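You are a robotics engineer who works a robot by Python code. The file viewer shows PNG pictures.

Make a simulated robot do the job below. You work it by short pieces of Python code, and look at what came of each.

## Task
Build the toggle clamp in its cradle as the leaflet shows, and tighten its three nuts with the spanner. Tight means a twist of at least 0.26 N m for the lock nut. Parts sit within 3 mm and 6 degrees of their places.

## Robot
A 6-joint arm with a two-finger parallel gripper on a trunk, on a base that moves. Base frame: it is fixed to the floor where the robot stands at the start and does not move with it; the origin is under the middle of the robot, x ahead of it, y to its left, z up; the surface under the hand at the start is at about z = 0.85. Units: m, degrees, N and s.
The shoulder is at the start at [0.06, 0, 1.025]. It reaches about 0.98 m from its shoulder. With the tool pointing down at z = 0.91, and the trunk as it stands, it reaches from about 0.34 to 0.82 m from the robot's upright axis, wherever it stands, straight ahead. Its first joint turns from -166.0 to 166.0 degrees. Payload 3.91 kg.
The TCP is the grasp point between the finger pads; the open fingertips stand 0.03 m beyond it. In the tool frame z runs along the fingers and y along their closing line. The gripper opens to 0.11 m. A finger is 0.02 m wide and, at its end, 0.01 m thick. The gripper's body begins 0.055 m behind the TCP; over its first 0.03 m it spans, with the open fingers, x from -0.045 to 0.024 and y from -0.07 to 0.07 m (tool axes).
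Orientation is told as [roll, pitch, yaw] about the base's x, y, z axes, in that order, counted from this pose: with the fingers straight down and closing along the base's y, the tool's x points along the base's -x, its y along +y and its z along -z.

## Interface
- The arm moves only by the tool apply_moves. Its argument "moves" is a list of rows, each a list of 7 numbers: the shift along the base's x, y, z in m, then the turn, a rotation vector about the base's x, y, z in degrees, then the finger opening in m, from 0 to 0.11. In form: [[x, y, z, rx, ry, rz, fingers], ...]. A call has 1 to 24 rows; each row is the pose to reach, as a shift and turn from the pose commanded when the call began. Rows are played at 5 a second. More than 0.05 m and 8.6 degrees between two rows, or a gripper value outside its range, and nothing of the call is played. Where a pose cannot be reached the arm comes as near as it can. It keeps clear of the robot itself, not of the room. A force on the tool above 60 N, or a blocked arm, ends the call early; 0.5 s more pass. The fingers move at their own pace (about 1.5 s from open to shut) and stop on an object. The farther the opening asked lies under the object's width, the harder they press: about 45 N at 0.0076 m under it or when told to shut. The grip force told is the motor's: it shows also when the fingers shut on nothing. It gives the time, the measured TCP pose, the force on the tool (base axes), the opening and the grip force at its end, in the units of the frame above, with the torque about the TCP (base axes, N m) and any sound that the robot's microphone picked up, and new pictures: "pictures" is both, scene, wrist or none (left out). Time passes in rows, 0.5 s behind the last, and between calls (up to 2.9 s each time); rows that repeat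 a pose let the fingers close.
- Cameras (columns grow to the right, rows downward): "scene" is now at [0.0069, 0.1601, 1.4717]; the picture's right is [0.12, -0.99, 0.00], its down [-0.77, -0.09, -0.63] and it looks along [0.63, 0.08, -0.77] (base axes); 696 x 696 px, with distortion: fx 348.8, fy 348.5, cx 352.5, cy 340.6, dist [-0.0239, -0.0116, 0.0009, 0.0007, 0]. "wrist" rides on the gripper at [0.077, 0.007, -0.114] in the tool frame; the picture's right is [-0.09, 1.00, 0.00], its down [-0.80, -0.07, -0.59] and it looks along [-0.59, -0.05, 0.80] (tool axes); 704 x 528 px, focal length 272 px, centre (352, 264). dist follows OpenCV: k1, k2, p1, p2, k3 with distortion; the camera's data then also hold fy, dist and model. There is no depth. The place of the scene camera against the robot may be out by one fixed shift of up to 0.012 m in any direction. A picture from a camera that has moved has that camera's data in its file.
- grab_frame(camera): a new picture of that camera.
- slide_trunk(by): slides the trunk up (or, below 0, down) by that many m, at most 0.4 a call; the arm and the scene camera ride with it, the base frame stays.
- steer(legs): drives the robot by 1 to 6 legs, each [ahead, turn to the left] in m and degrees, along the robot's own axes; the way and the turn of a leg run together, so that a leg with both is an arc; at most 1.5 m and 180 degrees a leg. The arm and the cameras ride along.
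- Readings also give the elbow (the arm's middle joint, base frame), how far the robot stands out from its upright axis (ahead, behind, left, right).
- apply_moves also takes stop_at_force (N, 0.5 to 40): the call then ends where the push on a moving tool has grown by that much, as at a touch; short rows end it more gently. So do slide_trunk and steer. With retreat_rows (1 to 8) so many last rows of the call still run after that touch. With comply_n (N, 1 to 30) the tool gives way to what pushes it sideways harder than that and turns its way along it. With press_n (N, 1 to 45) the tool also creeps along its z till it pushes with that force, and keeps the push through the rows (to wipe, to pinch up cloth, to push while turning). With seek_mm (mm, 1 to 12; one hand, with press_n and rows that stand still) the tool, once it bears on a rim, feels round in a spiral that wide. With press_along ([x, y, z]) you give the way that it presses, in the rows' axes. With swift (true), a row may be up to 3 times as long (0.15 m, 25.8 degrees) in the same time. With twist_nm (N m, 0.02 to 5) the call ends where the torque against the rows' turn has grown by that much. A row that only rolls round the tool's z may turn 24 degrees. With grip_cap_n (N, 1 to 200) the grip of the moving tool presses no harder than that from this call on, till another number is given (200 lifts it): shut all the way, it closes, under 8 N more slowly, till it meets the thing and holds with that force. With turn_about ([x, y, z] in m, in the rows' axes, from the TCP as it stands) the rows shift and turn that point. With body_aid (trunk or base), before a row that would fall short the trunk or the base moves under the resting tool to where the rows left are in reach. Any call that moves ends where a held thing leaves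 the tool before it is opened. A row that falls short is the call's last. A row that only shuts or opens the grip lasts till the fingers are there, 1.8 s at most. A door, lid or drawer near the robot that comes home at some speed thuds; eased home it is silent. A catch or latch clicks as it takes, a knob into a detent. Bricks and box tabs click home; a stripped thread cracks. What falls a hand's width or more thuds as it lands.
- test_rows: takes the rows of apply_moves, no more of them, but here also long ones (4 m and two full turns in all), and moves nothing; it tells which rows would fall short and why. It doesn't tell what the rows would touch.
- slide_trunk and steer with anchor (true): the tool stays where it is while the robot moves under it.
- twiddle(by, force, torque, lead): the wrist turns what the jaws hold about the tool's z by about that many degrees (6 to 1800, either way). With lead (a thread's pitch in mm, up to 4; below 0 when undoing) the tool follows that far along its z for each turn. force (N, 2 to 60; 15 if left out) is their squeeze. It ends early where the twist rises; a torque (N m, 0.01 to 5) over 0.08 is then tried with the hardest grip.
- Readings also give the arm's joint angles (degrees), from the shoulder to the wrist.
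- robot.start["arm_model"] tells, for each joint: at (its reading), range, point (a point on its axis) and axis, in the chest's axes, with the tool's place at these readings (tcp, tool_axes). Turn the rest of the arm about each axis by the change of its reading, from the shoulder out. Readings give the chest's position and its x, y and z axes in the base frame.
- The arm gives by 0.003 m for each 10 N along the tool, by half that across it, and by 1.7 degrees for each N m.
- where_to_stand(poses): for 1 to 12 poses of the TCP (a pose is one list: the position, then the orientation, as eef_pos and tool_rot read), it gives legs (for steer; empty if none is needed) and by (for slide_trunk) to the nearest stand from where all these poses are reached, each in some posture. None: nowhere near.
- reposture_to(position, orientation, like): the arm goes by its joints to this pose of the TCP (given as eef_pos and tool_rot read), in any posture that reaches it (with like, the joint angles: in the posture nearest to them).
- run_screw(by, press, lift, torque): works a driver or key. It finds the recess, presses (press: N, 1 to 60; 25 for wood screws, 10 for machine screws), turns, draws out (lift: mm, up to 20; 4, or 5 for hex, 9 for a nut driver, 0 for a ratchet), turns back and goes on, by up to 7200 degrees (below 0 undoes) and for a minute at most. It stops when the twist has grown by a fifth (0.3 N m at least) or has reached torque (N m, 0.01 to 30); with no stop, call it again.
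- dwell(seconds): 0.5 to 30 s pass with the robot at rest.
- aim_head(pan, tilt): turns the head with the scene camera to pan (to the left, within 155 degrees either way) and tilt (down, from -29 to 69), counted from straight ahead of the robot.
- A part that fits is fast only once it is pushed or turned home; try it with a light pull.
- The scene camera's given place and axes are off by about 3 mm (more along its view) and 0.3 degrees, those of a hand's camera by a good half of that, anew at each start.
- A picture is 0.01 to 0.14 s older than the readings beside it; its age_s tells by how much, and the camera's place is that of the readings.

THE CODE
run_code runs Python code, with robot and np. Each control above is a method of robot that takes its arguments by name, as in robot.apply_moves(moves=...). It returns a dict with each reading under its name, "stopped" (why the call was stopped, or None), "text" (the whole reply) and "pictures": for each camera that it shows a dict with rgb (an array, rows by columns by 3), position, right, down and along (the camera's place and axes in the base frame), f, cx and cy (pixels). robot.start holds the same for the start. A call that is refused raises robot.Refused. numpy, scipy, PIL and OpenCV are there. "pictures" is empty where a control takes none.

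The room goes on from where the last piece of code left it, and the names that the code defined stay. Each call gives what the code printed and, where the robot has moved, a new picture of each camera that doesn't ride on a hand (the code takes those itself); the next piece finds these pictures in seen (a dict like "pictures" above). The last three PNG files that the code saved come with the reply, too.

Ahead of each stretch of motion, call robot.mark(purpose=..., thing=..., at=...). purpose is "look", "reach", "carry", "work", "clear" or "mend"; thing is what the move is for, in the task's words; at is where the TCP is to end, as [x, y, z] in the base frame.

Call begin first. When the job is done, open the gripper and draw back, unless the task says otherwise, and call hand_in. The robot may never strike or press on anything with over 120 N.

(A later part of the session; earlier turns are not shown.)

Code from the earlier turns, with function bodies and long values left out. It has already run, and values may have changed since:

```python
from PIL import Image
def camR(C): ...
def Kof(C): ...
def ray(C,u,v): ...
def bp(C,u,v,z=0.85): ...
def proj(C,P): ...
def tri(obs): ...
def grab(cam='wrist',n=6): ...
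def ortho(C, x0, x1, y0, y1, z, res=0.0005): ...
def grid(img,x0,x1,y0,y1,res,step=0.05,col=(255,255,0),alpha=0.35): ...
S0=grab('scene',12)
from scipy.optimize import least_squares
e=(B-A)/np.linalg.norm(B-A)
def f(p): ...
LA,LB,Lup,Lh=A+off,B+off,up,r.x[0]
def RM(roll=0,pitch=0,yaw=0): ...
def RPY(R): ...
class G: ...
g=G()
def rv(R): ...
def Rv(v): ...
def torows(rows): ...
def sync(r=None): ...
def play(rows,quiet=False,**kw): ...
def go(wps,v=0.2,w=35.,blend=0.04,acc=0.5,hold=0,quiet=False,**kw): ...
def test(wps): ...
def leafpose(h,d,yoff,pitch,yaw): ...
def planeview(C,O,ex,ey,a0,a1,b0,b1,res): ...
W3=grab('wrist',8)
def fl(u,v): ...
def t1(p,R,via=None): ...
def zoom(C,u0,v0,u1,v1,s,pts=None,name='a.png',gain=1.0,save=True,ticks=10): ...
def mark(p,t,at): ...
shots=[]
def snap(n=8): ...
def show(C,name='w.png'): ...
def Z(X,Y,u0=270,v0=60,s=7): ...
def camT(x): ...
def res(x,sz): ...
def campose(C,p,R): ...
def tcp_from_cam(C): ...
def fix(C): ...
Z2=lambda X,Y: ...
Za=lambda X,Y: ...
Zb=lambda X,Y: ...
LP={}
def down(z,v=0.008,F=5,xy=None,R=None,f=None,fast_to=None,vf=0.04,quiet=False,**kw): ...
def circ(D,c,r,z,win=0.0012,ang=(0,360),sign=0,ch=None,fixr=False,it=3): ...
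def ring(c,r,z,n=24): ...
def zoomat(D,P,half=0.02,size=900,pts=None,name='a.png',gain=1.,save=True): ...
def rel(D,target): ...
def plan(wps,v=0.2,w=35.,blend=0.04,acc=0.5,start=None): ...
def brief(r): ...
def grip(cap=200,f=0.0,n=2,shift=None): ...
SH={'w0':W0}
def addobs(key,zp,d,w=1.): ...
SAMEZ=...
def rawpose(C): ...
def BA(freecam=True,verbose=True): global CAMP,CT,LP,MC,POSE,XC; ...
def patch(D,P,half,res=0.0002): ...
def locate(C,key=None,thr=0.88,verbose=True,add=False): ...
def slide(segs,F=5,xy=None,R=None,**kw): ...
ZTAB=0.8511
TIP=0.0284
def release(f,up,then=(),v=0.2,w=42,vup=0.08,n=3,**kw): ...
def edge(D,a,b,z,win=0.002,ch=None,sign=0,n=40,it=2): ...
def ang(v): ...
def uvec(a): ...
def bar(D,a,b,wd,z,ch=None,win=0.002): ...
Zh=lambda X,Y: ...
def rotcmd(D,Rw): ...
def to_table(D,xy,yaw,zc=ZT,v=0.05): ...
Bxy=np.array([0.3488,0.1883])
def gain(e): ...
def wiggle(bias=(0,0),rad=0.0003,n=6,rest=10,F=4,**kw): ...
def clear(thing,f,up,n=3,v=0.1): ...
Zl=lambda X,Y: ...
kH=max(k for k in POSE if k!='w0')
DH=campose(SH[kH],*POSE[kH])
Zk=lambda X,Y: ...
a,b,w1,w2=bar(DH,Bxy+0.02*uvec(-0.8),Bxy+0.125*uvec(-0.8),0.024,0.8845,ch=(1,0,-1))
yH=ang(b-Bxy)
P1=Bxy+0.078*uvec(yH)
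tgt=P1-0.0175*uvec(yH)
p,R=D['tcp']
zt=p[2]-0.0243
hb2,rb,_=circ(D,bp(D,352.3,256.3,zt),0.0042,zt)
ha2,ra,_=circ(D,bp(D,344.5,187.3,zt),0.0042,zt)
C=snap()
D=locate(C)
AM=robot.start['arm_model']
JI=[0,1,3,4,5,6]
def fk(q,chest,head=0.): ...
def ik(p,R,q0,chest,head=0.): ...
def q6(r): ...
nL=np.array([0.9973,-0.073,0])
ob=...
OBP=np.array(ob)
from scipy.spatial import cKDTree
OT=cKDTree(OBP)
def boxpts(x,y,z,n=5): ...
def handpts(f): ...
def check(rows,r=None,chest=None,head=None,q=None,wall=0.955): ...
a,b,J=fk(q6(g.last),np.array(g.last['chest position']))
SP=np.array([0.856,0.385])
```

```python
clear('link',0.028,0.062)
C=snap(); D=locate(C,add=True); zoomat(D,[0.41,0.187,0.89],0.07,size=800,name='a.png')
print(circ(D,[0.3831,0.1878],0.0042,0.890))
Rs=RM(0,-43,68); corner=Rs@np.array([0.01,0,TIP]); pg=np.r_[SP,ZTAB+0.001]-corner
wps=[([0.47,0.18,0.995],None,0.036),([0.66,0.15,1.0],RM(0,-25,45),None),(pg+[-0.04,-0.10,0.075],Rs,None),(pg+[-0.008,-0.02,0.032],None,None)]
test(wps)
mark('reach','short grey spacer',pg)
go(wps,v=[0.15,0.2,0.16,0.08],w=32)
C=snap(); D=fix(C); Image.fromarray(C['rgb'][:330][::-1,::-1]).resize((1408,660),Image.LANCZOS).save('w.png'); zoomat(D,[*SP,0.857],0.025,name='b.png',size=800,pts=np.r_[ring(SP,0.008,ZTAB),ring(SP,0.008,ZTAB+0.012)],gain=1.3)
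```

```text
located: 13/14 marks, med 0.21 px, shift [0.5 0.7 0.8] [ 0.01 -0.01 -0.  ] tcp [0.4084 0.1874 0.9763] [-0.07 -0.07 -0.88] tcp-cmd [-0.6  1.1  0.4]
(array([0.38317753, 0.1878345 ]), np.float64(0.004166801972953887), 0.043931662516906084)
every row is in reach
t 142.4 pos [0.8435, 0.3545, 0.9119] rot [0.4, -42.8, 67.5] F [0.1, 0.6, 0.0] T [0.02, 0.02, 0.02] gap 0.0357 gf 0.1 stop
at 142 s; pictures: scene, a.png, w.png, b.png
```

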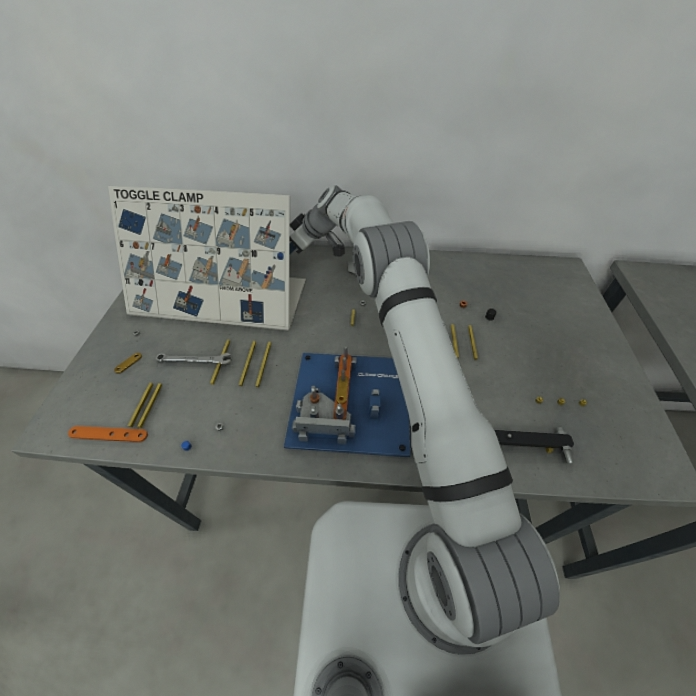

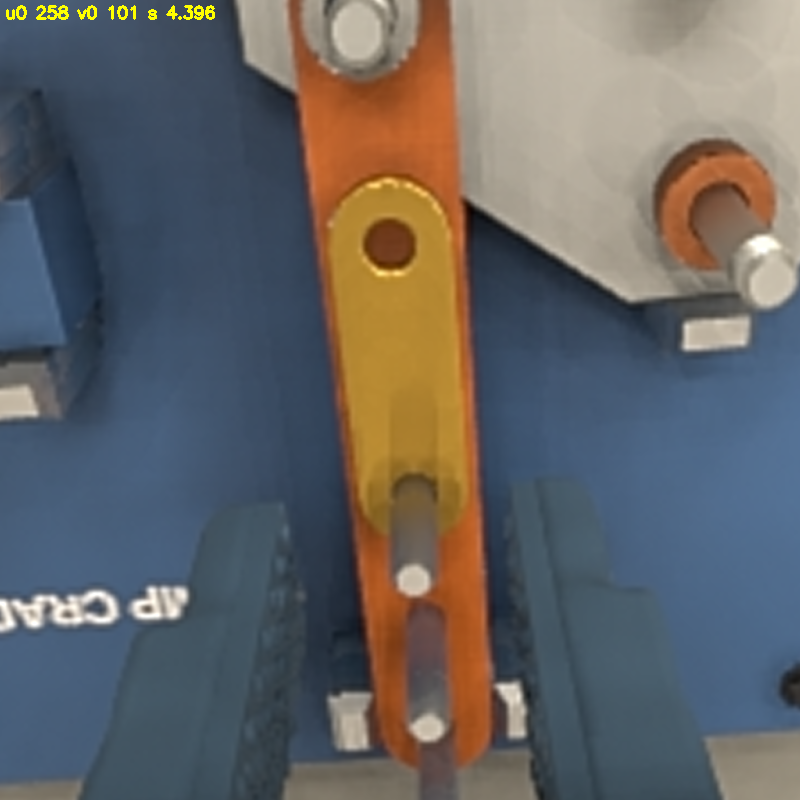

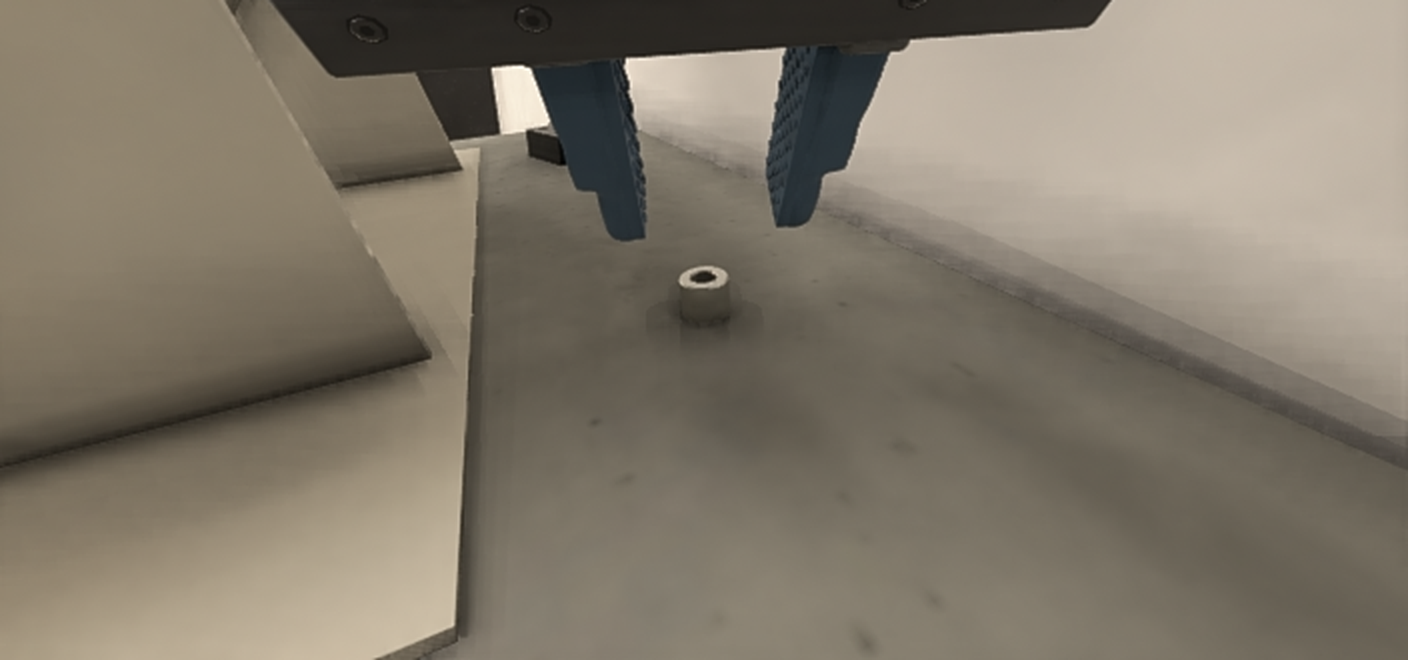

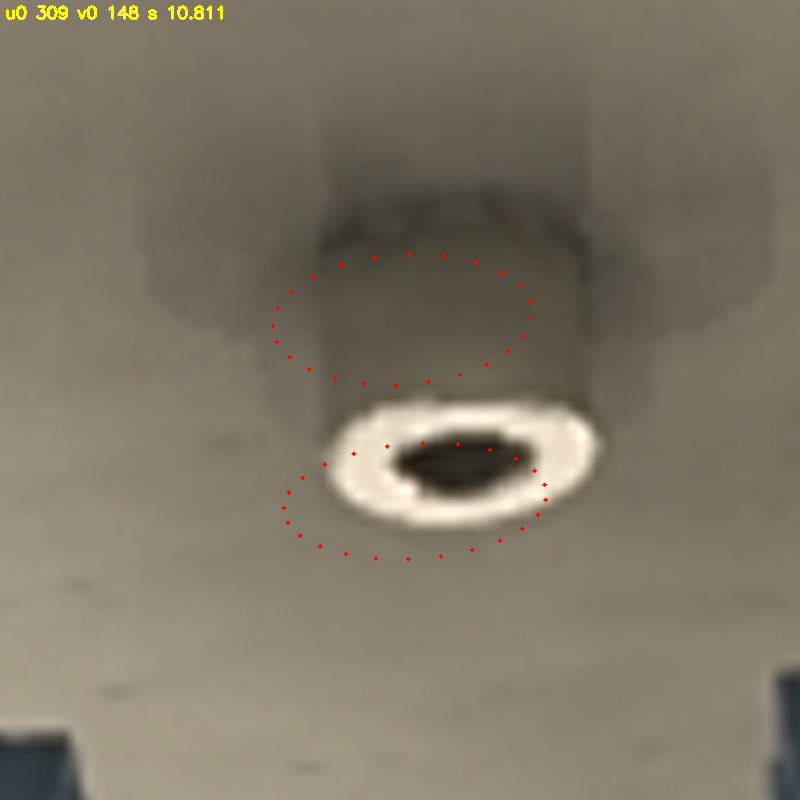

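```python
zt=ZTAB+0.012; c0=bp(D,309+463/10.811,148+463/10.811,zt)
c,rr,q=circ(D,c0,0.0078,zt,ch=(1,1,1),sign=-1); print(c0,c,rr,circ(D,c0,0.0042,zt,ch=(1,1,1),sign=1))
D3w=fix(W3); u3=fl(694,643); c3,r3,_=circ(D3w,bp(D3w,*u3,zt),0.0078,zt,ch=(1,1,1),sign=-1,win=0.002); print(c3,r3, tri([(D,*proj(D,[*c,zt])[0]),(D3w,*proj(D3w,[*c3,zt])[0])]))
SP=c.copy(); pg=np.r_[SP,ZTAB]-D['tcp'][1]@np.array([0.01,0,TIP]); tg=rel(D,pg); print(pg,tg)
mark('reach','short grey spacer',pg)
go([(tg+[0,0,0.016],None,None),(tg+[0,0,0.004],None,None)],v=0.045,acc=0.3,quiet=True)
slide([(tg[2]-0.004,0.005)],F=2.5)
C=snap(); D=fix(C); print(D['tcp'][0],RPY(D['tcp'][1]))
c,rr,q=circ(D,SP,0.0078,zt,ch=(1,1,1),sign=-1,win=0.002); print(c,rr,D['tcp'][1].T@(np.r_[c,ZTAB]-D['tcp'][0]))
zoomat(D,[*SP,0.857],0.025,name='b.png',size=800,pts=np.r_[ring(c,0.008,ZTAB),ring(c,rr,zt)],gain=1.3)
```

```text
[0.85115352 0.3817441  0.8631    ] [0.85135483 0.38197983] 0.00767812116797401 (array([0.8510817 , 0.38180707]), np.float64(0.004213891385314355), 0.13762318772255963)
[0.85311632 0.38239107] 0.008199434412835415 (array([0.85630456, 0.39238059, 0.85727586]), [array([-0.4, -0.3]), array([0.2, 0.2])])
[0.84697082 0.37089027 0.8787471 ] [0.84713669 0.36975892 0.87882411]
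t 145.7 pos [0.8481, 0.3699, 0.8797] rot [0.4, -42.8, 67.5] F [-0.5, -0.4, 1.9] T [0.0, 0.0, 0.01] gap 0.0355 gf 0.0 stop stopped in row 6: the force on the tool changed by as much as was aske
[0.8482593  0.36963381 0.87902968] [  0.42123901 -42.77743105  67.5141763 ]
[0.85190825 0.38089261] 0.007475019030107503 [0.01030851 0.0007248  0.02851932]
at 146 s; pictures: scene, b.png
```

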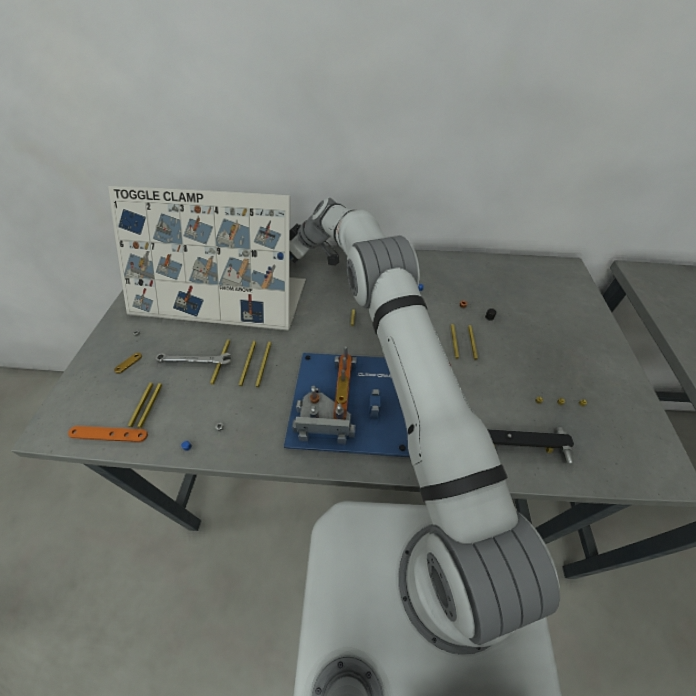

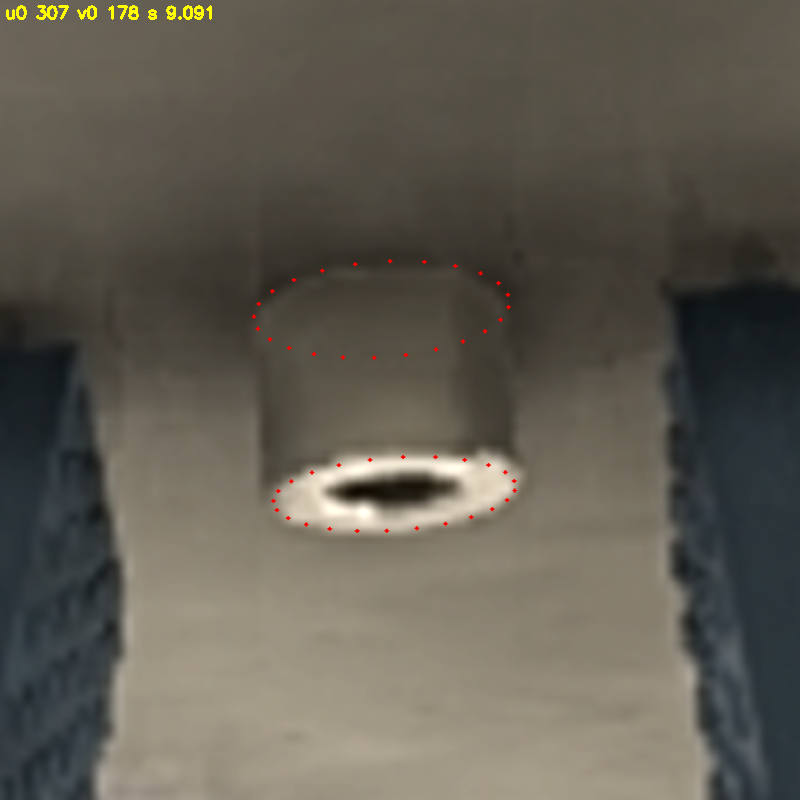

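```python
Dsp=D; Rtrue=D['tcp'][1]
grip(30,shift=g.R@np.array([0,0.0004,0])+[0,0,0.0006]); Cg=snap(); Dg=fix(Cg)
inh=Rtrue.T@(np.r_[c,ZTAB]-Dsp['tcp'][0]-[0,0,0.0007]); inh[1]=0; print(inh)
Rp=Rv([0,0,170-67.5])@Rtrue; P1=np.array([0.4272,0.1871])
ph=np.r_[P1,0.9215+0.008]-Rp@inh; print(ph)
wps=[(g.p+[-0.006,-0.015,0.035],None,None),(g.p+[-0.045,-0.12,0.09],None,None),([0.66,0.17,1.0],Rv([0,0,45])@Rtrue,None),(ph+[0.02,0,0.035],Rp,None),(ph,None,None)]
rows=plan(wps,v=[0.08,0.15,0.2,0.2,0.06],w=36); check(rows); test(wps)
```

```text
t 147.1 pos [0.8451, 0.3705, 0.879] rot [0.5, -42.8, 67.4] F [-0.3, 0.7, 0.1] T [0.02, 0.01, 0.01] gap 0.0142 gf 25.4 stop 
[0.01078392 0.         0.02903311]
[0.43886022 0.1852637  0.95813357]
{'-ikerr': (-0.0, 26), 'elbow': (45.887, 0), '-elbow': (-108.233, 26), 'upper': (0.264, 0), 'wall': (0.044, 0), 'fore': (0.052, 0), 'wrist': (0.064, 2), 'fing': (0.051, 0), 'body': (0.025, 0), 'z body': (0.055, 0), 'cam': (0.07, 0), 'z cam': (0.035, 0)} q [ -19.   29.  108.   19.   82. -161.]
every row is in reach
at 147 s; pictures: scene
```

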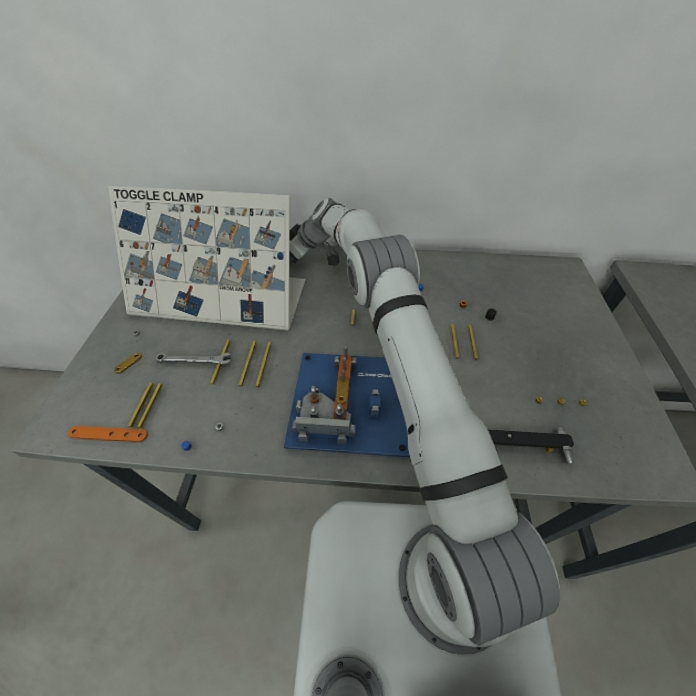

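```python
Rp=Rv([0,0,175-67.5])@Rtrue; ph=np.r_[P1,0.9215+0.009]-Rp@inh
wps=[(g.p+[-0.006,-0.015,0.035],None,None),(g.p+[-0.045,-0.12,0.09],None,None),([0.66,0.17,1.0],Rv([0,0,45])@Rtrue,None),(ph+[0.02,0,0.035],Rp,None),(ph,None,None)]
r=test(wps); assert 'every row' in r['text']
mark('carry','short grey spacer',ph-[0,0,0.04])
go(wps,v=[0.08,0.15,0.2,0.2,0.06],w=36,hold=1)
C=snap(); D=fix(C); print(g.last['joint angles']); p,R=D['tcp']; sb=p+R@inh; print(sb)
pins=[np.r_[P1+d*uvec(yH),0.9215] for d in (0,0.030,0.058)]
uv=proj(D,np.r_[[LP[k] for k in ['Atip','Btip','Ctip','fl_or','fl_ir','fl_ol','fl_il','ga_n','ga_f','gh_l','gh_r','g_f','g_l2']],pins])
zoom(C,240,90,470,260,7,pts=uv,gain=1.1)
```

```text
every row is in reach
t 153.7 pos [0.4376, 0.1873, 0.9578] rot [0.2, -43.0, 175.0] F [0.2, -0.1, 0.1] T [-0.02, -0.04, 0.02] gap 0.0142 gf 25.2 stop 
[-20.0, 29.8, 0.0, 107.1, 16.7, 83.7, -163.2]
[0.42586191 0.18750716 0.92926472]
at 154 s; pictures: scene, a.png
```

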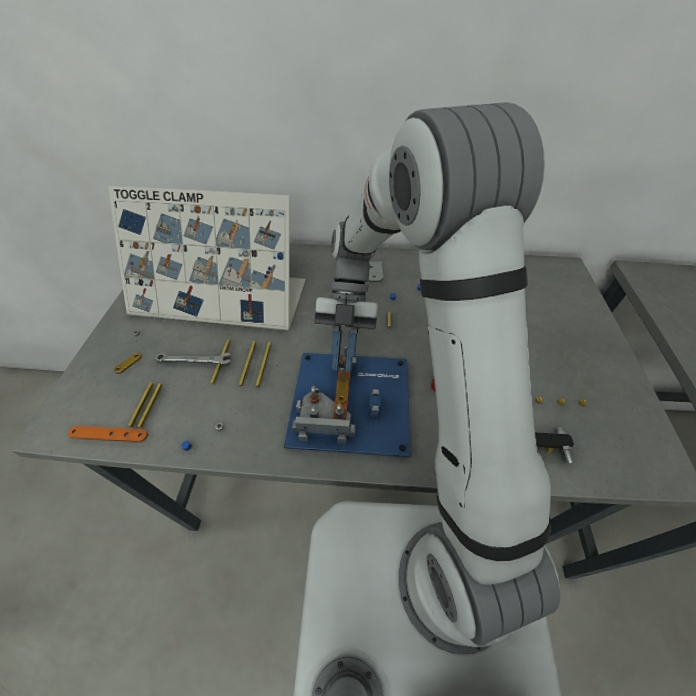

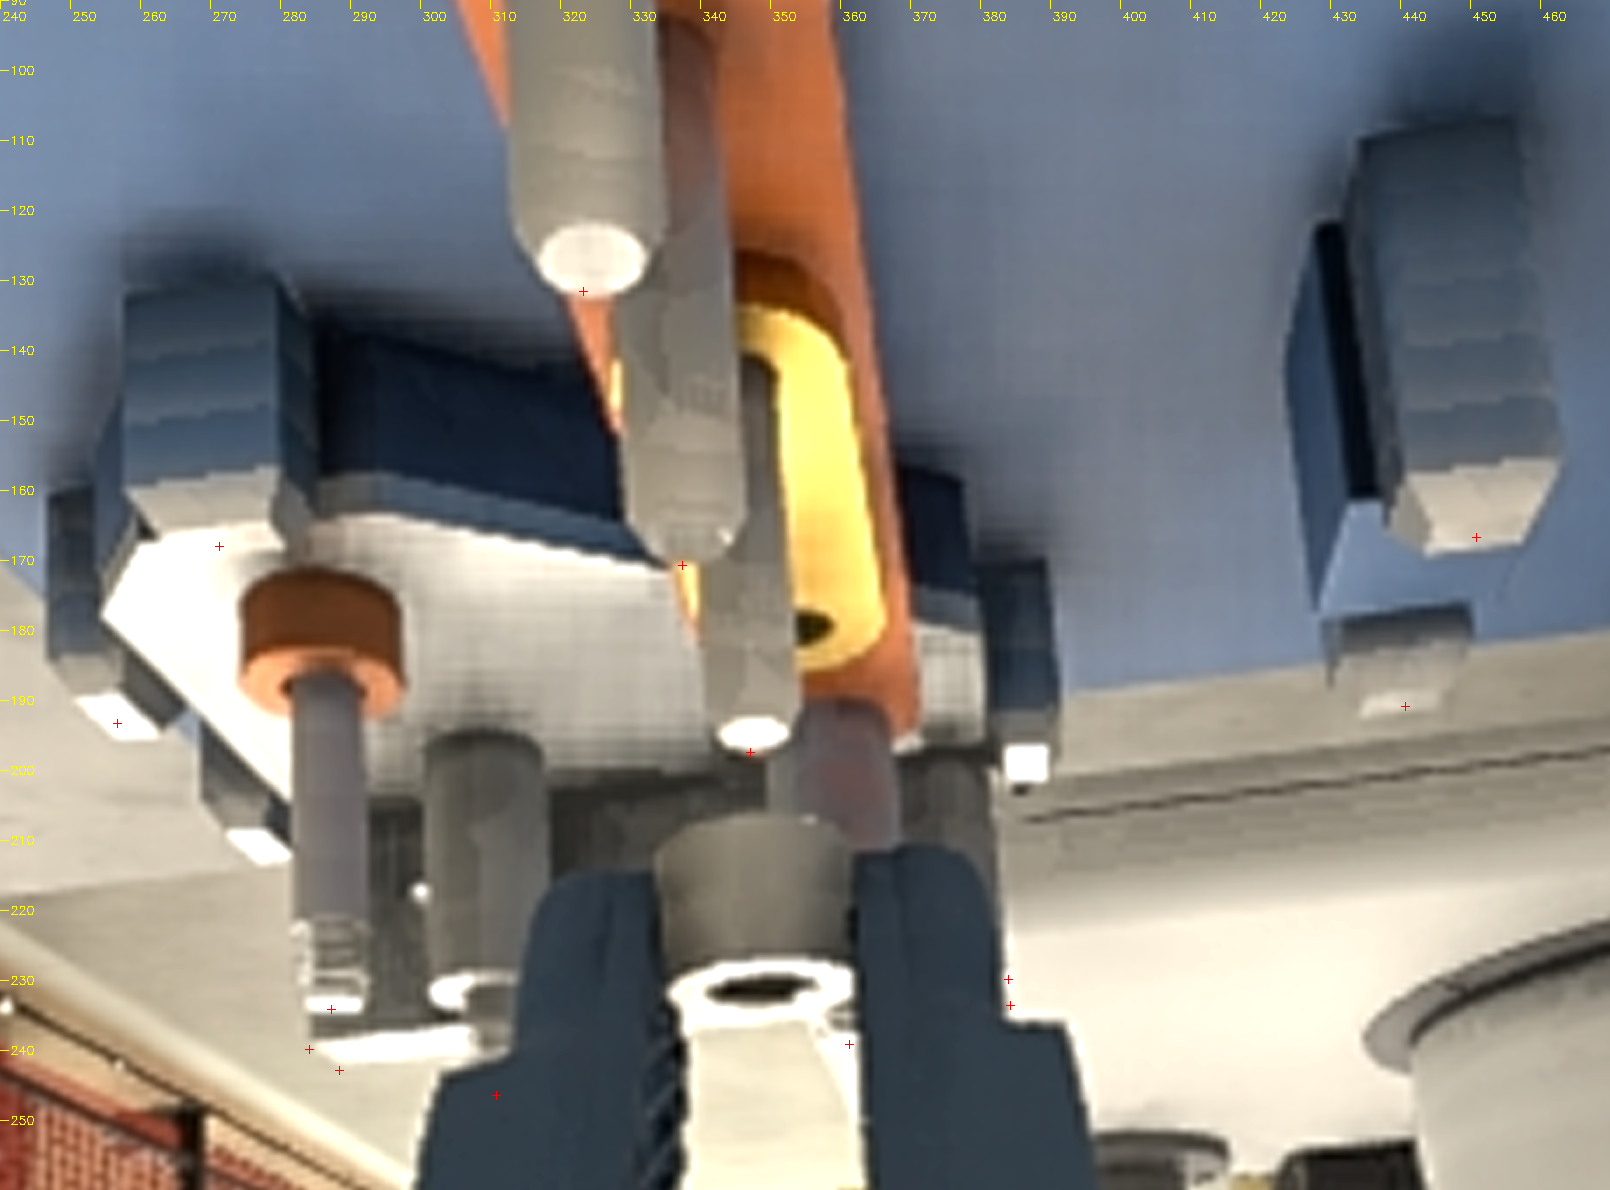

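```python
kL=max(k for k in POSE if k!='w0'); kn=len(shots)-1; print(kL,kn)
addobs(kn,(240,90,7),{'Atip':(335,1003),'g_l2':(119,717),'ga_n':(1402,703),'ga_f':(1478,541),'g_r':(1026,765),'g_l1':(258,846),'fl_il':(313,1042),'P1':(754,733),'P3':(593,260),'br_l':(102,615)})
addobs(kn,(240,90,7),{'P2':(684,549)},0.5)
addobs(23,(200,40,5),{'P1':(774,1048),'P2':(788,1199)}); addobs(kL,(258,101,4.396),{'P1':(413,580),'P2':(429,726)})
SAMEZ.append(['P1','P2','P3'])
for k,pp in zip(['P1','P2','P3'],pins): LP[k]=pp-[0,0,0.001]
BA()
for k in ['P1','P2','P3','Atip','Btip','Ctip']: print(k,LP[k].round(4))
D=campose(C,*POSE[kn]); p,R=D['tcp']; sb=p+R@inh; print(sb)
print(circ(D,sb,0.0076,sb[2]+0.012,ch=(1,1,1),sign=-1,ang=(-80,80),fixr=True),circ(D,sb,0.0042,sb[2]+0.012,ch=(1,1,1),sign=1,win=0.002))
```

```text
36 40
hand-eye [ 0.0018  0.0011  0.0007  0.1879  0.1966 -0.0099  0.0285  0.001   0.0095
 -0.    ] rms px 0.21
worst [((4, 'Btip'), [-0.6, 1.0]), ((4, 'g_f'), [0.9, -0.3]), ((5, 'ga_n'), [0.4, 0.7]), ((18, 'g_f'), [0.6, -0.3]), ((36, 'br_f1'), [0.5, 0.2])]
w0 [-0.3  0.2 -0. ] [ 0.01  0.03 -0.04]
3 [-0.1 -0.2 -0.5] [ 0.02 -0.01  0.01]
4 [-0.7  0.1 -0.3] [-0.02  0.06  0.01]
5 [ 0.6 -0.3 -0.6] [ 0.01 -0.03 -0.01]
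10 [-0.  -0.4  0.8] [-0.02 -0.03 -0.04]
11 [-0.4 -0.4 -0.1] [-0.01  0.02 -0.  ]
18 [-0.3  0.2 -0.1] [-0.01  0.01  0.03]
23 [ 0.5  0.1 -0.2] [ 0.03 -0.02 -0.01]
36 [0.4 0.6 0.6] [ 0.   -0.01 -0.01]
40 [0.2 0.1 0.6] [0.04 0.04 0.05]
P1 [0.4274 0.1868 0.9206]
P2 [0.4573 0.1865 0.9206]
P3 [0.4858 0.1857 0.9206]
Atip [0.3833 0.24   0.925 ]
Btip [0.3487 0.188  0.925 ]
Ctip [0.3414 0.2345 0.925 ]
[0.42608194 0.1876243  0.92983651]
(array([0.42615499, 0.18760989]), 0.0076, 0.1081179987484921) (array([0.42612788, 0.1878256 ]), np.float64(0.004341412919394543), 0.21024822868151438)
at 154 s; pictures: none, as the robot has not moved
```

```python
z0=g.p[2]
r=slide([(z0-0.007,0.012),(z0-0.016,0.009),(z0-0.035,0.024),(z0-0.045,0.008)],F=5,xy=g.p[:2]+[0.001,-0.0006])
C=snap(); D=fix(C); p,R=D['tcp']; print(p+R@inh); zoom(C,270,140,430,280,6)
```

```text
t 157.9 pos [0.4397, 0.1864, 0.9186] rot [0.1, -43.0, 175.0] F [-0.5, 0.2, 1.4] T [0.01, -0.02, 0.0] gap 0.0142 gf 25.3 stop stopped in row 18: the force on the tool changed by as much as was ask
[0.42774854 0.18709804 0.89000056]
at 158 s; pictures: scene, a.png
```

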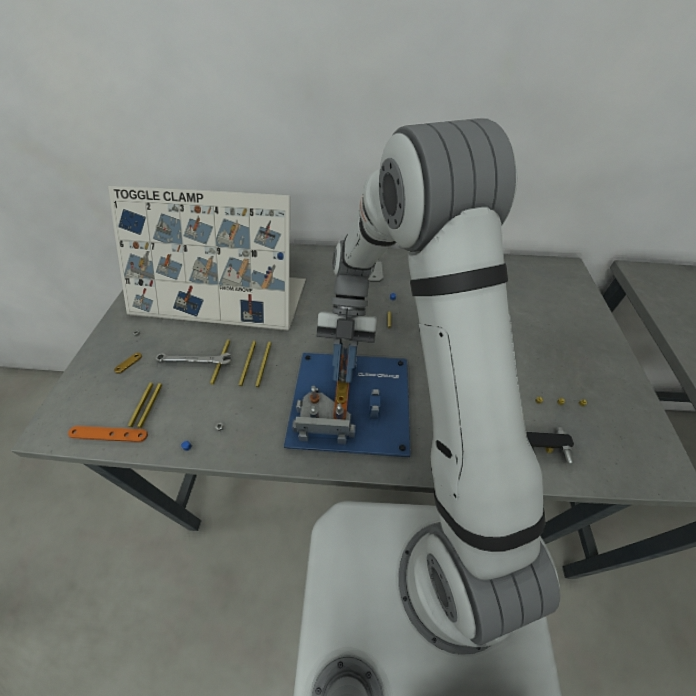

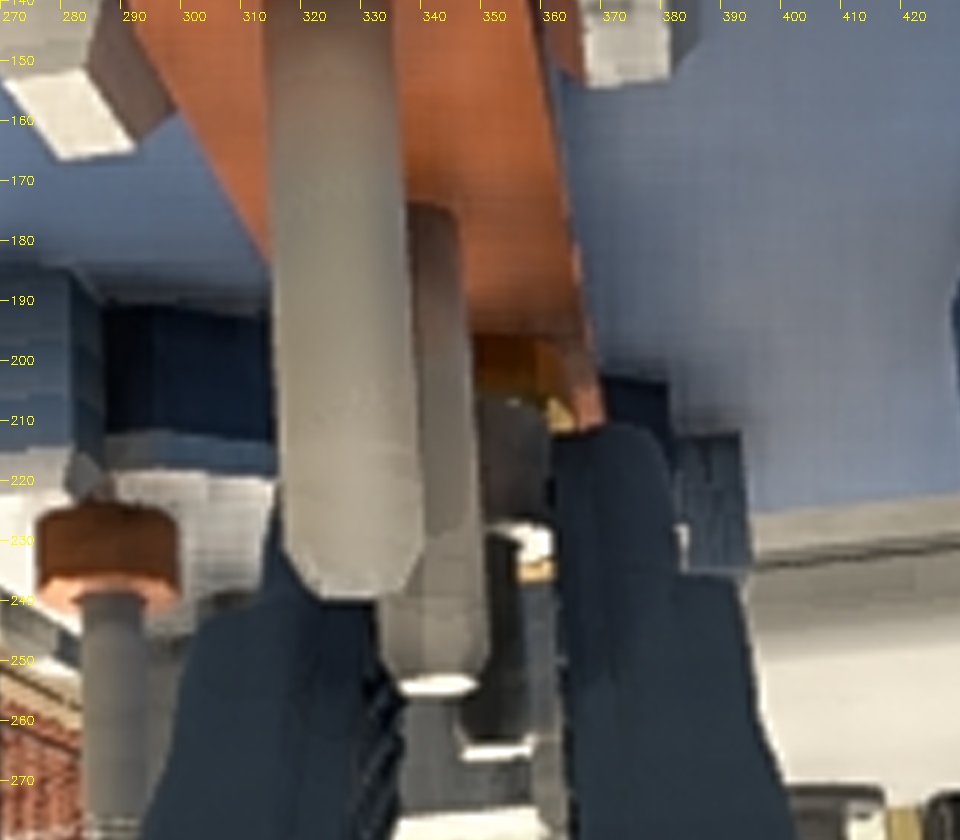

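```python
def simlegs(s,legs):
    x,y,h=s; out=[]
    for d,t in legs:
        for i in range(60):
            h+=t/120; x+=d/60*np.cos(np.radians(h)); y+=d/60*np.sin(np.radians(h)); h+=t/120; out.append((x,y,h))
    return out
def basecheck(s,legs):
    path=simlegs(s,legs); O=np.array([[x,y] for x in np.linspace(0.27,0.92,30) for y in (0.74,0.795)]); m=9; mx=-9; my=-9; col=9
    for x,y,h in path:
        c,s_=np.cos(np.radians(h)),np.sin(np.radians(h)); Rr=np.array([[c,-s_],[s_,c]]); q=(O-[x,y])@Rr
        m=min(m,np.linalg.norm(np.clip(np.abs(q)-[0.26,0.263],0,None),axis=1).min())
        K=np.array([[.26,.263],[.26,-.263],[-.26,.263],[-.26,-.263],[0.41,0.08],[0.41,-0.08]])@Rr.T+[x,y]; mx=max(mx,K[:,0].max()); my=max(my,K[:,1].max())
    print('end',np.round(path[-1],3),'leg gap %.3f max x %.3f max y %.3f'%(m,mx,my)); return path[-1]
legs=[[0,100],[0.78,0],[0.883,-115],[0.16,-65]]
eB=basecheck((0.0365,0,0),legs)
chB=np.array([eB[0],eB[1],1.185]); 
check([(np.array([0.86,0.655,z]),RM(0,0,-77),0.04) for z in np.linspace(1.2,0.882,15)],chest=chB,head=eB[2],q=np.array([-40.,30,90,0,50,40]))
mark('clear','short grey spacer',[0.385,0.0,1.06])
p=g.p.copy(); rows=[(p,g.R,0.024)]*3+plan([(p+[0,0,0.055],None,None),([0.44,0.12,1.03],RM(0,-20,90),0.042),([0.385,0.0,1.06],RM(0,0,3),None)],v=[0.09,0.2,0.2],w=42,start=(p,g.R,0.024))
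play(rows)
```

```text
end [  0.551   1.158 -80.   ] leg gap 0.051 max x 0.892 max y 1.614
{'-ikerr': (-0.0, 14), 'elbow': (94.526, 0), '-elbow': (-103.796, 10), 'upper': (0.23, 14), 'wall': (0.017, 14), 'fore': (0.032, 14), 'wrist': (0.042, 14), 'fing': (0.018, 14), 'body': (0.011, 14), 'z body': (0.087, 14), 'cam': (0.052, 8), 'z cam': (0.132, 14)} q [-24.  52. 102.   0.  26.  21.]
t 165.0 pos [0.3835, -0.0016, 1.0604] rot [0.3, 0.0, 3.0] F [-0.5, -0.5, 0.0] T [0.0, -0.05, 0.01] gap 0.0423 gf 0.1 stop
at 165 s; pictures: scene
```

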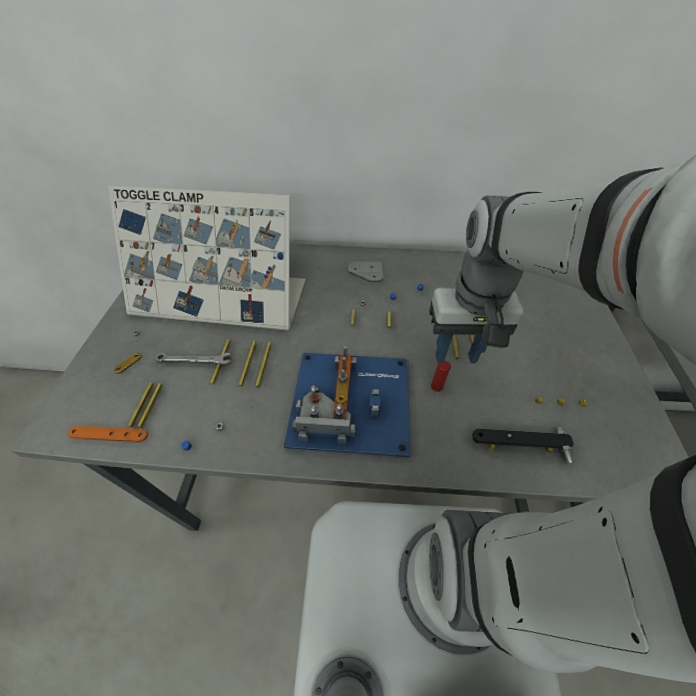

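```python
def basepose(r=None):
    r=r or g.last; return (r['chest position'][0],r['chest position'][1],ang(r['chest axes'][0]))
mark('reach','tang',[0.86,0.655,0.882])
r=robot.slide_trunk(by=0.158); g.last=r; brief(r)
r=robot.steer(legs=[[0,100],[0.78,0],[0.883,-115]]); g.last=r; brief(r); sync(r); print(basepose(),r['robot x, y, heading'],r['stands out'])
```

```text
t 167.4 pos [0.3842, -0.0006, 1.217] rot [0.3, 0.0, 3.0] F [0.6, -0.2, -0.9] T [0.02, 0.02, 0.03] gap 0.0423 gf 0.1 stop 
t 182.2 pos [0.8065, 1.1582, 1.2185] rot [0.3, 0.1, -13.8] F [-0.1, 0.4, 0.3] T [-0.06, -0.04, 0.03] gap 0.0423 gf 0.1 stop 
    cut short: leg 3
(0.4739, 1.2623, -16.972557468784935) [0.4765, 1.263, -16.7] [0.393, 0.26, 0.263, 0.263]
at 182 s; pictures: scene
```

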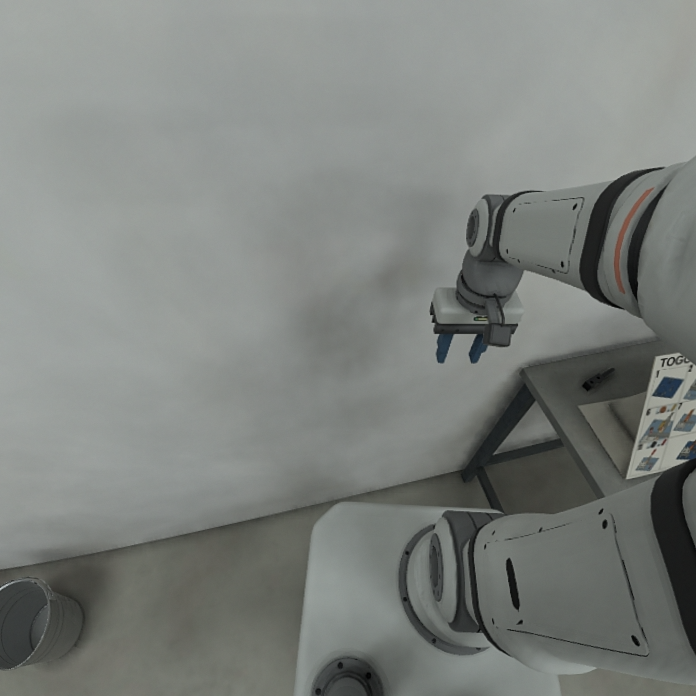

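```python
print(r['text'])
S=grab('scene',8); zoom(S,440,330,696,530,5,gain=1.7)
for nm,u,v,z in [('wall floor',300,509,0),('wall floor',100,553,0),('leg foot',464,481,0),('corner',521,369,0.85),('edge',605,495,0.85),('tang',586,386,0.87),('tip',614,370,0.862),('leaflet corner',629,478,0.85)]: print(nm,bp(S,u,v,z).round(3))
for lg in ([[0.15,-63]],[[0.14,-68]]):
    eB=basecheck(basepose(),lg); check([(np.array([0.86,0.655,z]),RM(0,0,-77),0.04) for z in np.linspace(1.2,0.882,15)],chest=np.array([eB[0],eB[1],1.183]),head=eB[2],q=np.array([-40.,30,90,0,50,40]))
```

```text
t: 182.2
eef_pos: [0.8065, 1.1582, 1.2185]
tool_rot: [0.3, 0.1, -13.8]
force: [-0.1, 0.4, 0.3]
torque: [-0.06, -0.04, 0.03]
finger_gap: 0.0423
finger_force: 0.1
joint angles: [0.4, -12.2, 0.0, 133.1, 0.3, 59.3, -3.9]
elbow: [0.4863, 1.2586, 1.5806]
trunk travel left (down, up): [-0.607, 0.003]
robot x, y, heading: [0.4765, 1.263, -16.7]
stands out: [0.393, 0.26, 0.263, 0.263]
chest position: [0.4739, 1.2623, 1.181]
chest axes: [[0.9564, -0.2919, 0.0012], [0.2919, 0.9564, -0.0001], [-0.0011, 0.0005, 1.0]]
head pan, tilt: [3.2, 49.9]
cut short: leg 3
wall floor [0.983 1.531 0.   ]
wall floor [0.997 2.366 0.   ]
leg foot [0.922 0.784 0.   ]
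corner [0.956 0.824 0.85 ]
edge [0.61  0.824 0.85 ]
tang [0.855 0.702 0.87 ]
tip [0.883 0.584 0.862]
leaflet corner [0.627 0.745 0.85 ]
end [  0.568   1.156 -79.973] leg gap 0.048 max x 0.911 max y 1.608
{'-ikerr': (-0.0, 14), 'elbow': (96.725, 0), '-elbow': (-106.164, 10), 'upper': (0.229, 14), 'wall': (0.017, 14), 'fore': (0.034, 14), 'wrist': (0.042, 14), 'fing': (0.018, 14), 'body': (0.011, 14), 'z body': (0.087, 14), 'cam': (0.052, 8), 'z cam': (0.132, 14)} q [-22.  51. 104.   0.  25.  19.]
end [  0.557   1.16  -84.973] leg gap 0.057 max x 0.901 max y 1.611
{'-ikerr': (-0.0, 14), 'elbow': (94.263, 0), '-elbow': (-103.709, 10), 'upper': (0.23, 14), 'wall': (0.017, 14), 'fore': (0.032, 14), 'wrist': (0.042, 14), 'fing': (0.018, 14), 'body': (0.011, 14), 'z body': (0.087, 14), 'cam': (0.052, 8), 'z cam': (0.132, 14)} q [-29.  52. 102.   0.  26.  21.]
at 182 s; pictures: a.png
```

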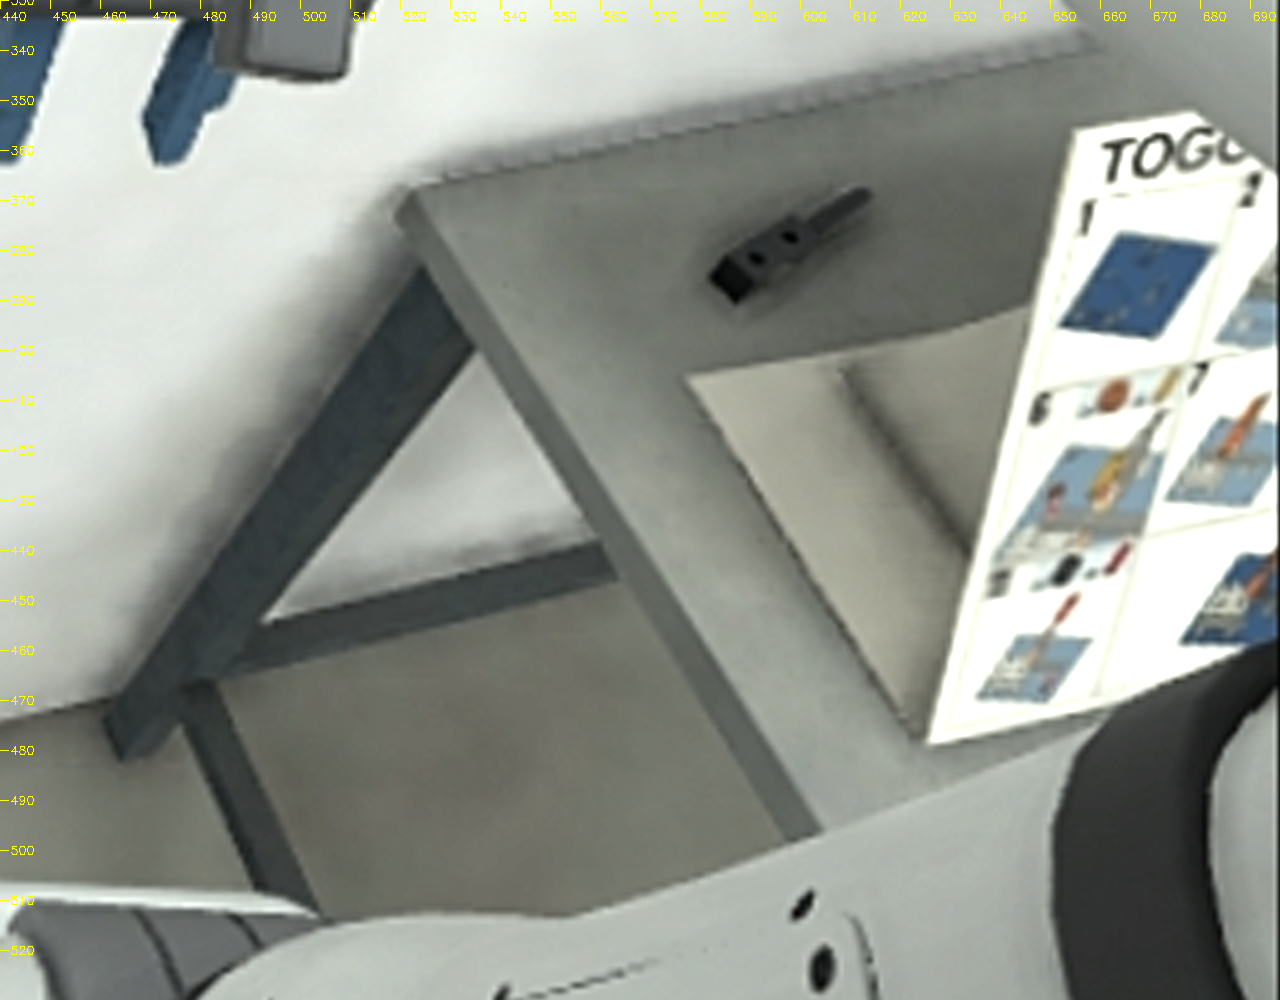

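```python
r=robot.steer(legs=[[0.14,-63]]); g.last=r; brief(r); sync(r); print(basepose(),r['robot x, y, heading'])
wps=[([0.80,0.76,1.20],RM(0,0,-77),0.042),([0.853,0.70,1.12],None,None),([0.855,0.665,0.99],None,None)]
rows=plan(wps,v=[0.2,0.18,0.12]); check(rows,wall=0.965); test(wps)
```

```text
t 186.0 pos [0.6356, 0.8202, 1.2175] rot [0.2, 0.1, -76.3] F [-0.1, 0.0, 0.3] T [0.01, 0.01, 0.0] gap 0.0423 gf 0.1 stop 
(0.5735, 1.162, -79.58343302690986) [0.575, 1.1624, -79.6]
{'-ikerr': (-0.0, 15), 'elbow': (107.845, 15), '-elbow': (-132.948, 0), 'upper': (0.292, 15), 'wall': (0.032, 15), 'fore': (0.074, 15), 'wrist': (0.041, 14), 'fing': (0.03, 7), 'body': (0.015, 11), 'z body': (0.195, 15), 'cam': (0.049, 15), 'z cam': (0.24, 15)} q [-21.  37. 108.  -0.  35.  19.]
every row is in reach
at 186 s; pictures: scene
```

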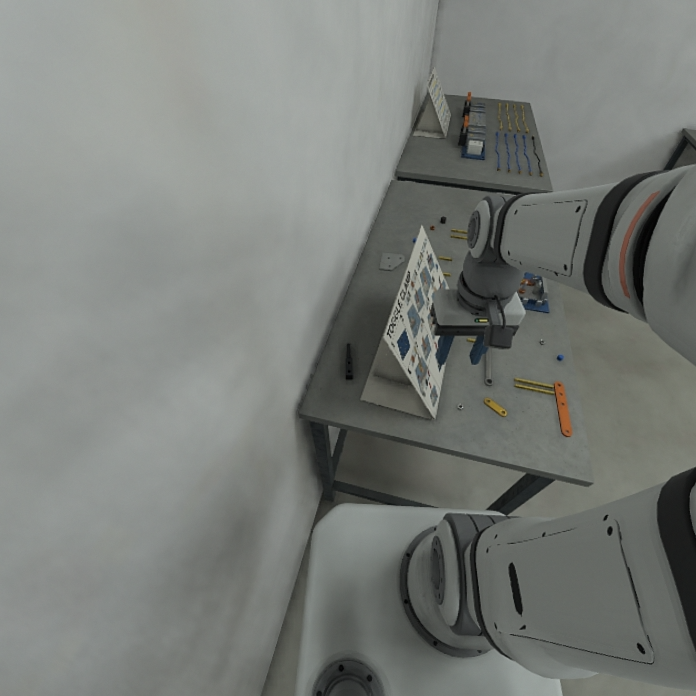

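```python
Sb=grab('scene',10); zoom(Sb,290,310,470,440,8,gain=1.6)
def soff(S,head):
    D=dict(S); D['position']=S['position']+Rv([0,0,head])@np.array([-0.005,-0.012,0.0]); return D
Sbc=soff(Sb,-79.6); Sac=soff(S,-17)
print('top-left',tri([(Sbc,383.5,337.5),(Sac,440+1075/5,330+130/5),(soff(S0,0),145,165)]))
print('bottom-left',bp(Sbc,435,417,0.851),LA,'foot',bp(Sbc,361.5,399,0.854),'table corner',bp(Sbc,298.5,411.5,0.851))
```

```text
top-left (array([0.76474096, 0.73551858, 1.11023026]), [array([-2.5, -1.4]), array([1.5, 1.1]), array([-1.1,  1. ])])
bottom-left [0.61205042 0.7397402  0.851     ] [0.6182325  0.74561145 0.85      ] foot [0.7991187  0.73417679 0.854     ] table corner [0.94432051 0.80432974 0.851     ]
at 186 s; pictures: a.png
```

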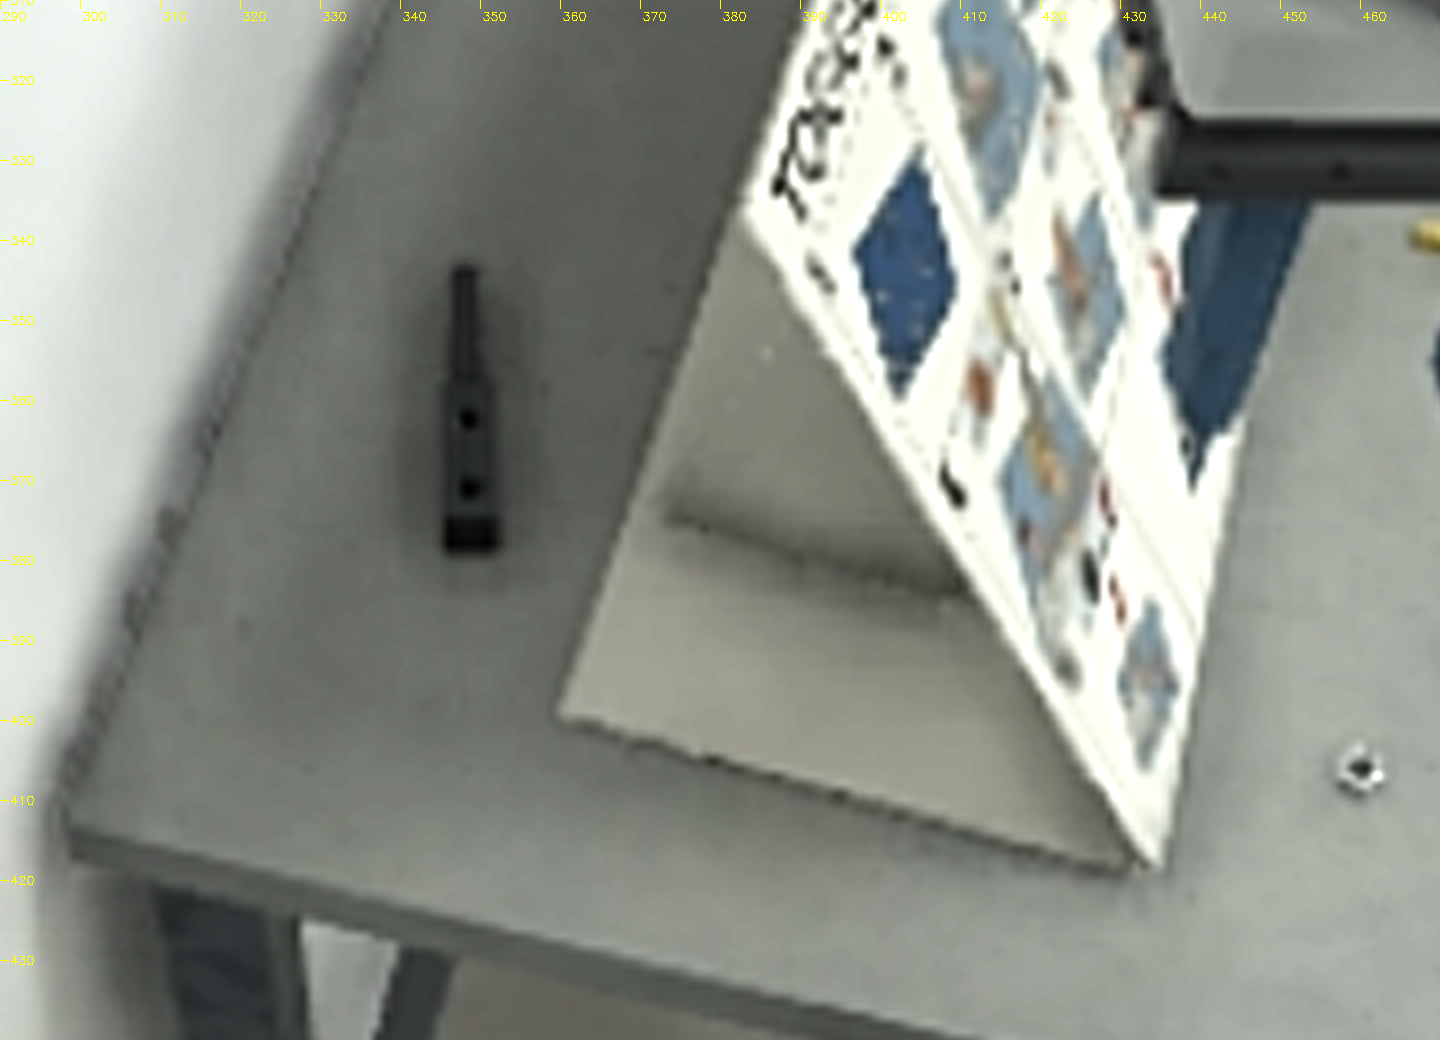

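```python
t1_,t2_,tt=bp(Sbc,348.6,362.2,0.873),bp(Sbc,348.7,370.8,0.873),bp(Sbc,348.2,343,0.862); print(t1_,t2_,tt,ang(tt-t2_))
yT=ang(tt-t2_)
wps=[([0.80,0.77,1.205],RM(0,0,yT),0.04),([0.862,0.70,1.17],None,None),([0.862,0.665,0.97],None,None)]
rows=plan(wps,v=[0.2,0.15,0.12]); check(rows,wall=0.965)
play(rows)
C=snap(); D=fix(C); show(C); zoom(C,290,120,420,280,7,name='b.png',gain=1.6)
```

```text
[0.85564161 0.64241654 0.873     ] [0.84856442 0.6697636  0.873     ] [0.87529337 0.5685809  0.862     ] -75.20247220586333
{'-ikerr': (-0.0, 18), 'elbow': (106.674, 9), '-elbow': (-132.972, 0), 'upper': (0.282, 18), 'wall': (0.024, 18), 'fore': (0.068, 18), 'wrist': (0.048, 16), 'fing': (0.048, 18), 'body': (0.023, 13), 'z body': (0.175, 18), 'cam': (0.054, 16), 'z cam': (0.22, 18)} q [-22.  40. 107.  -0.  33.  18.]
t 190.1 pos [0.8619, 0.664, 0.97] rot [-0.1, 0.1, -75.3] F [-0.1, -0.3, -0.2] T [-0.02, -0.02, 0.01] gap 0.0398 gf 0.1 stop
at 190 s; pictures: scene, w.png, b.png
```

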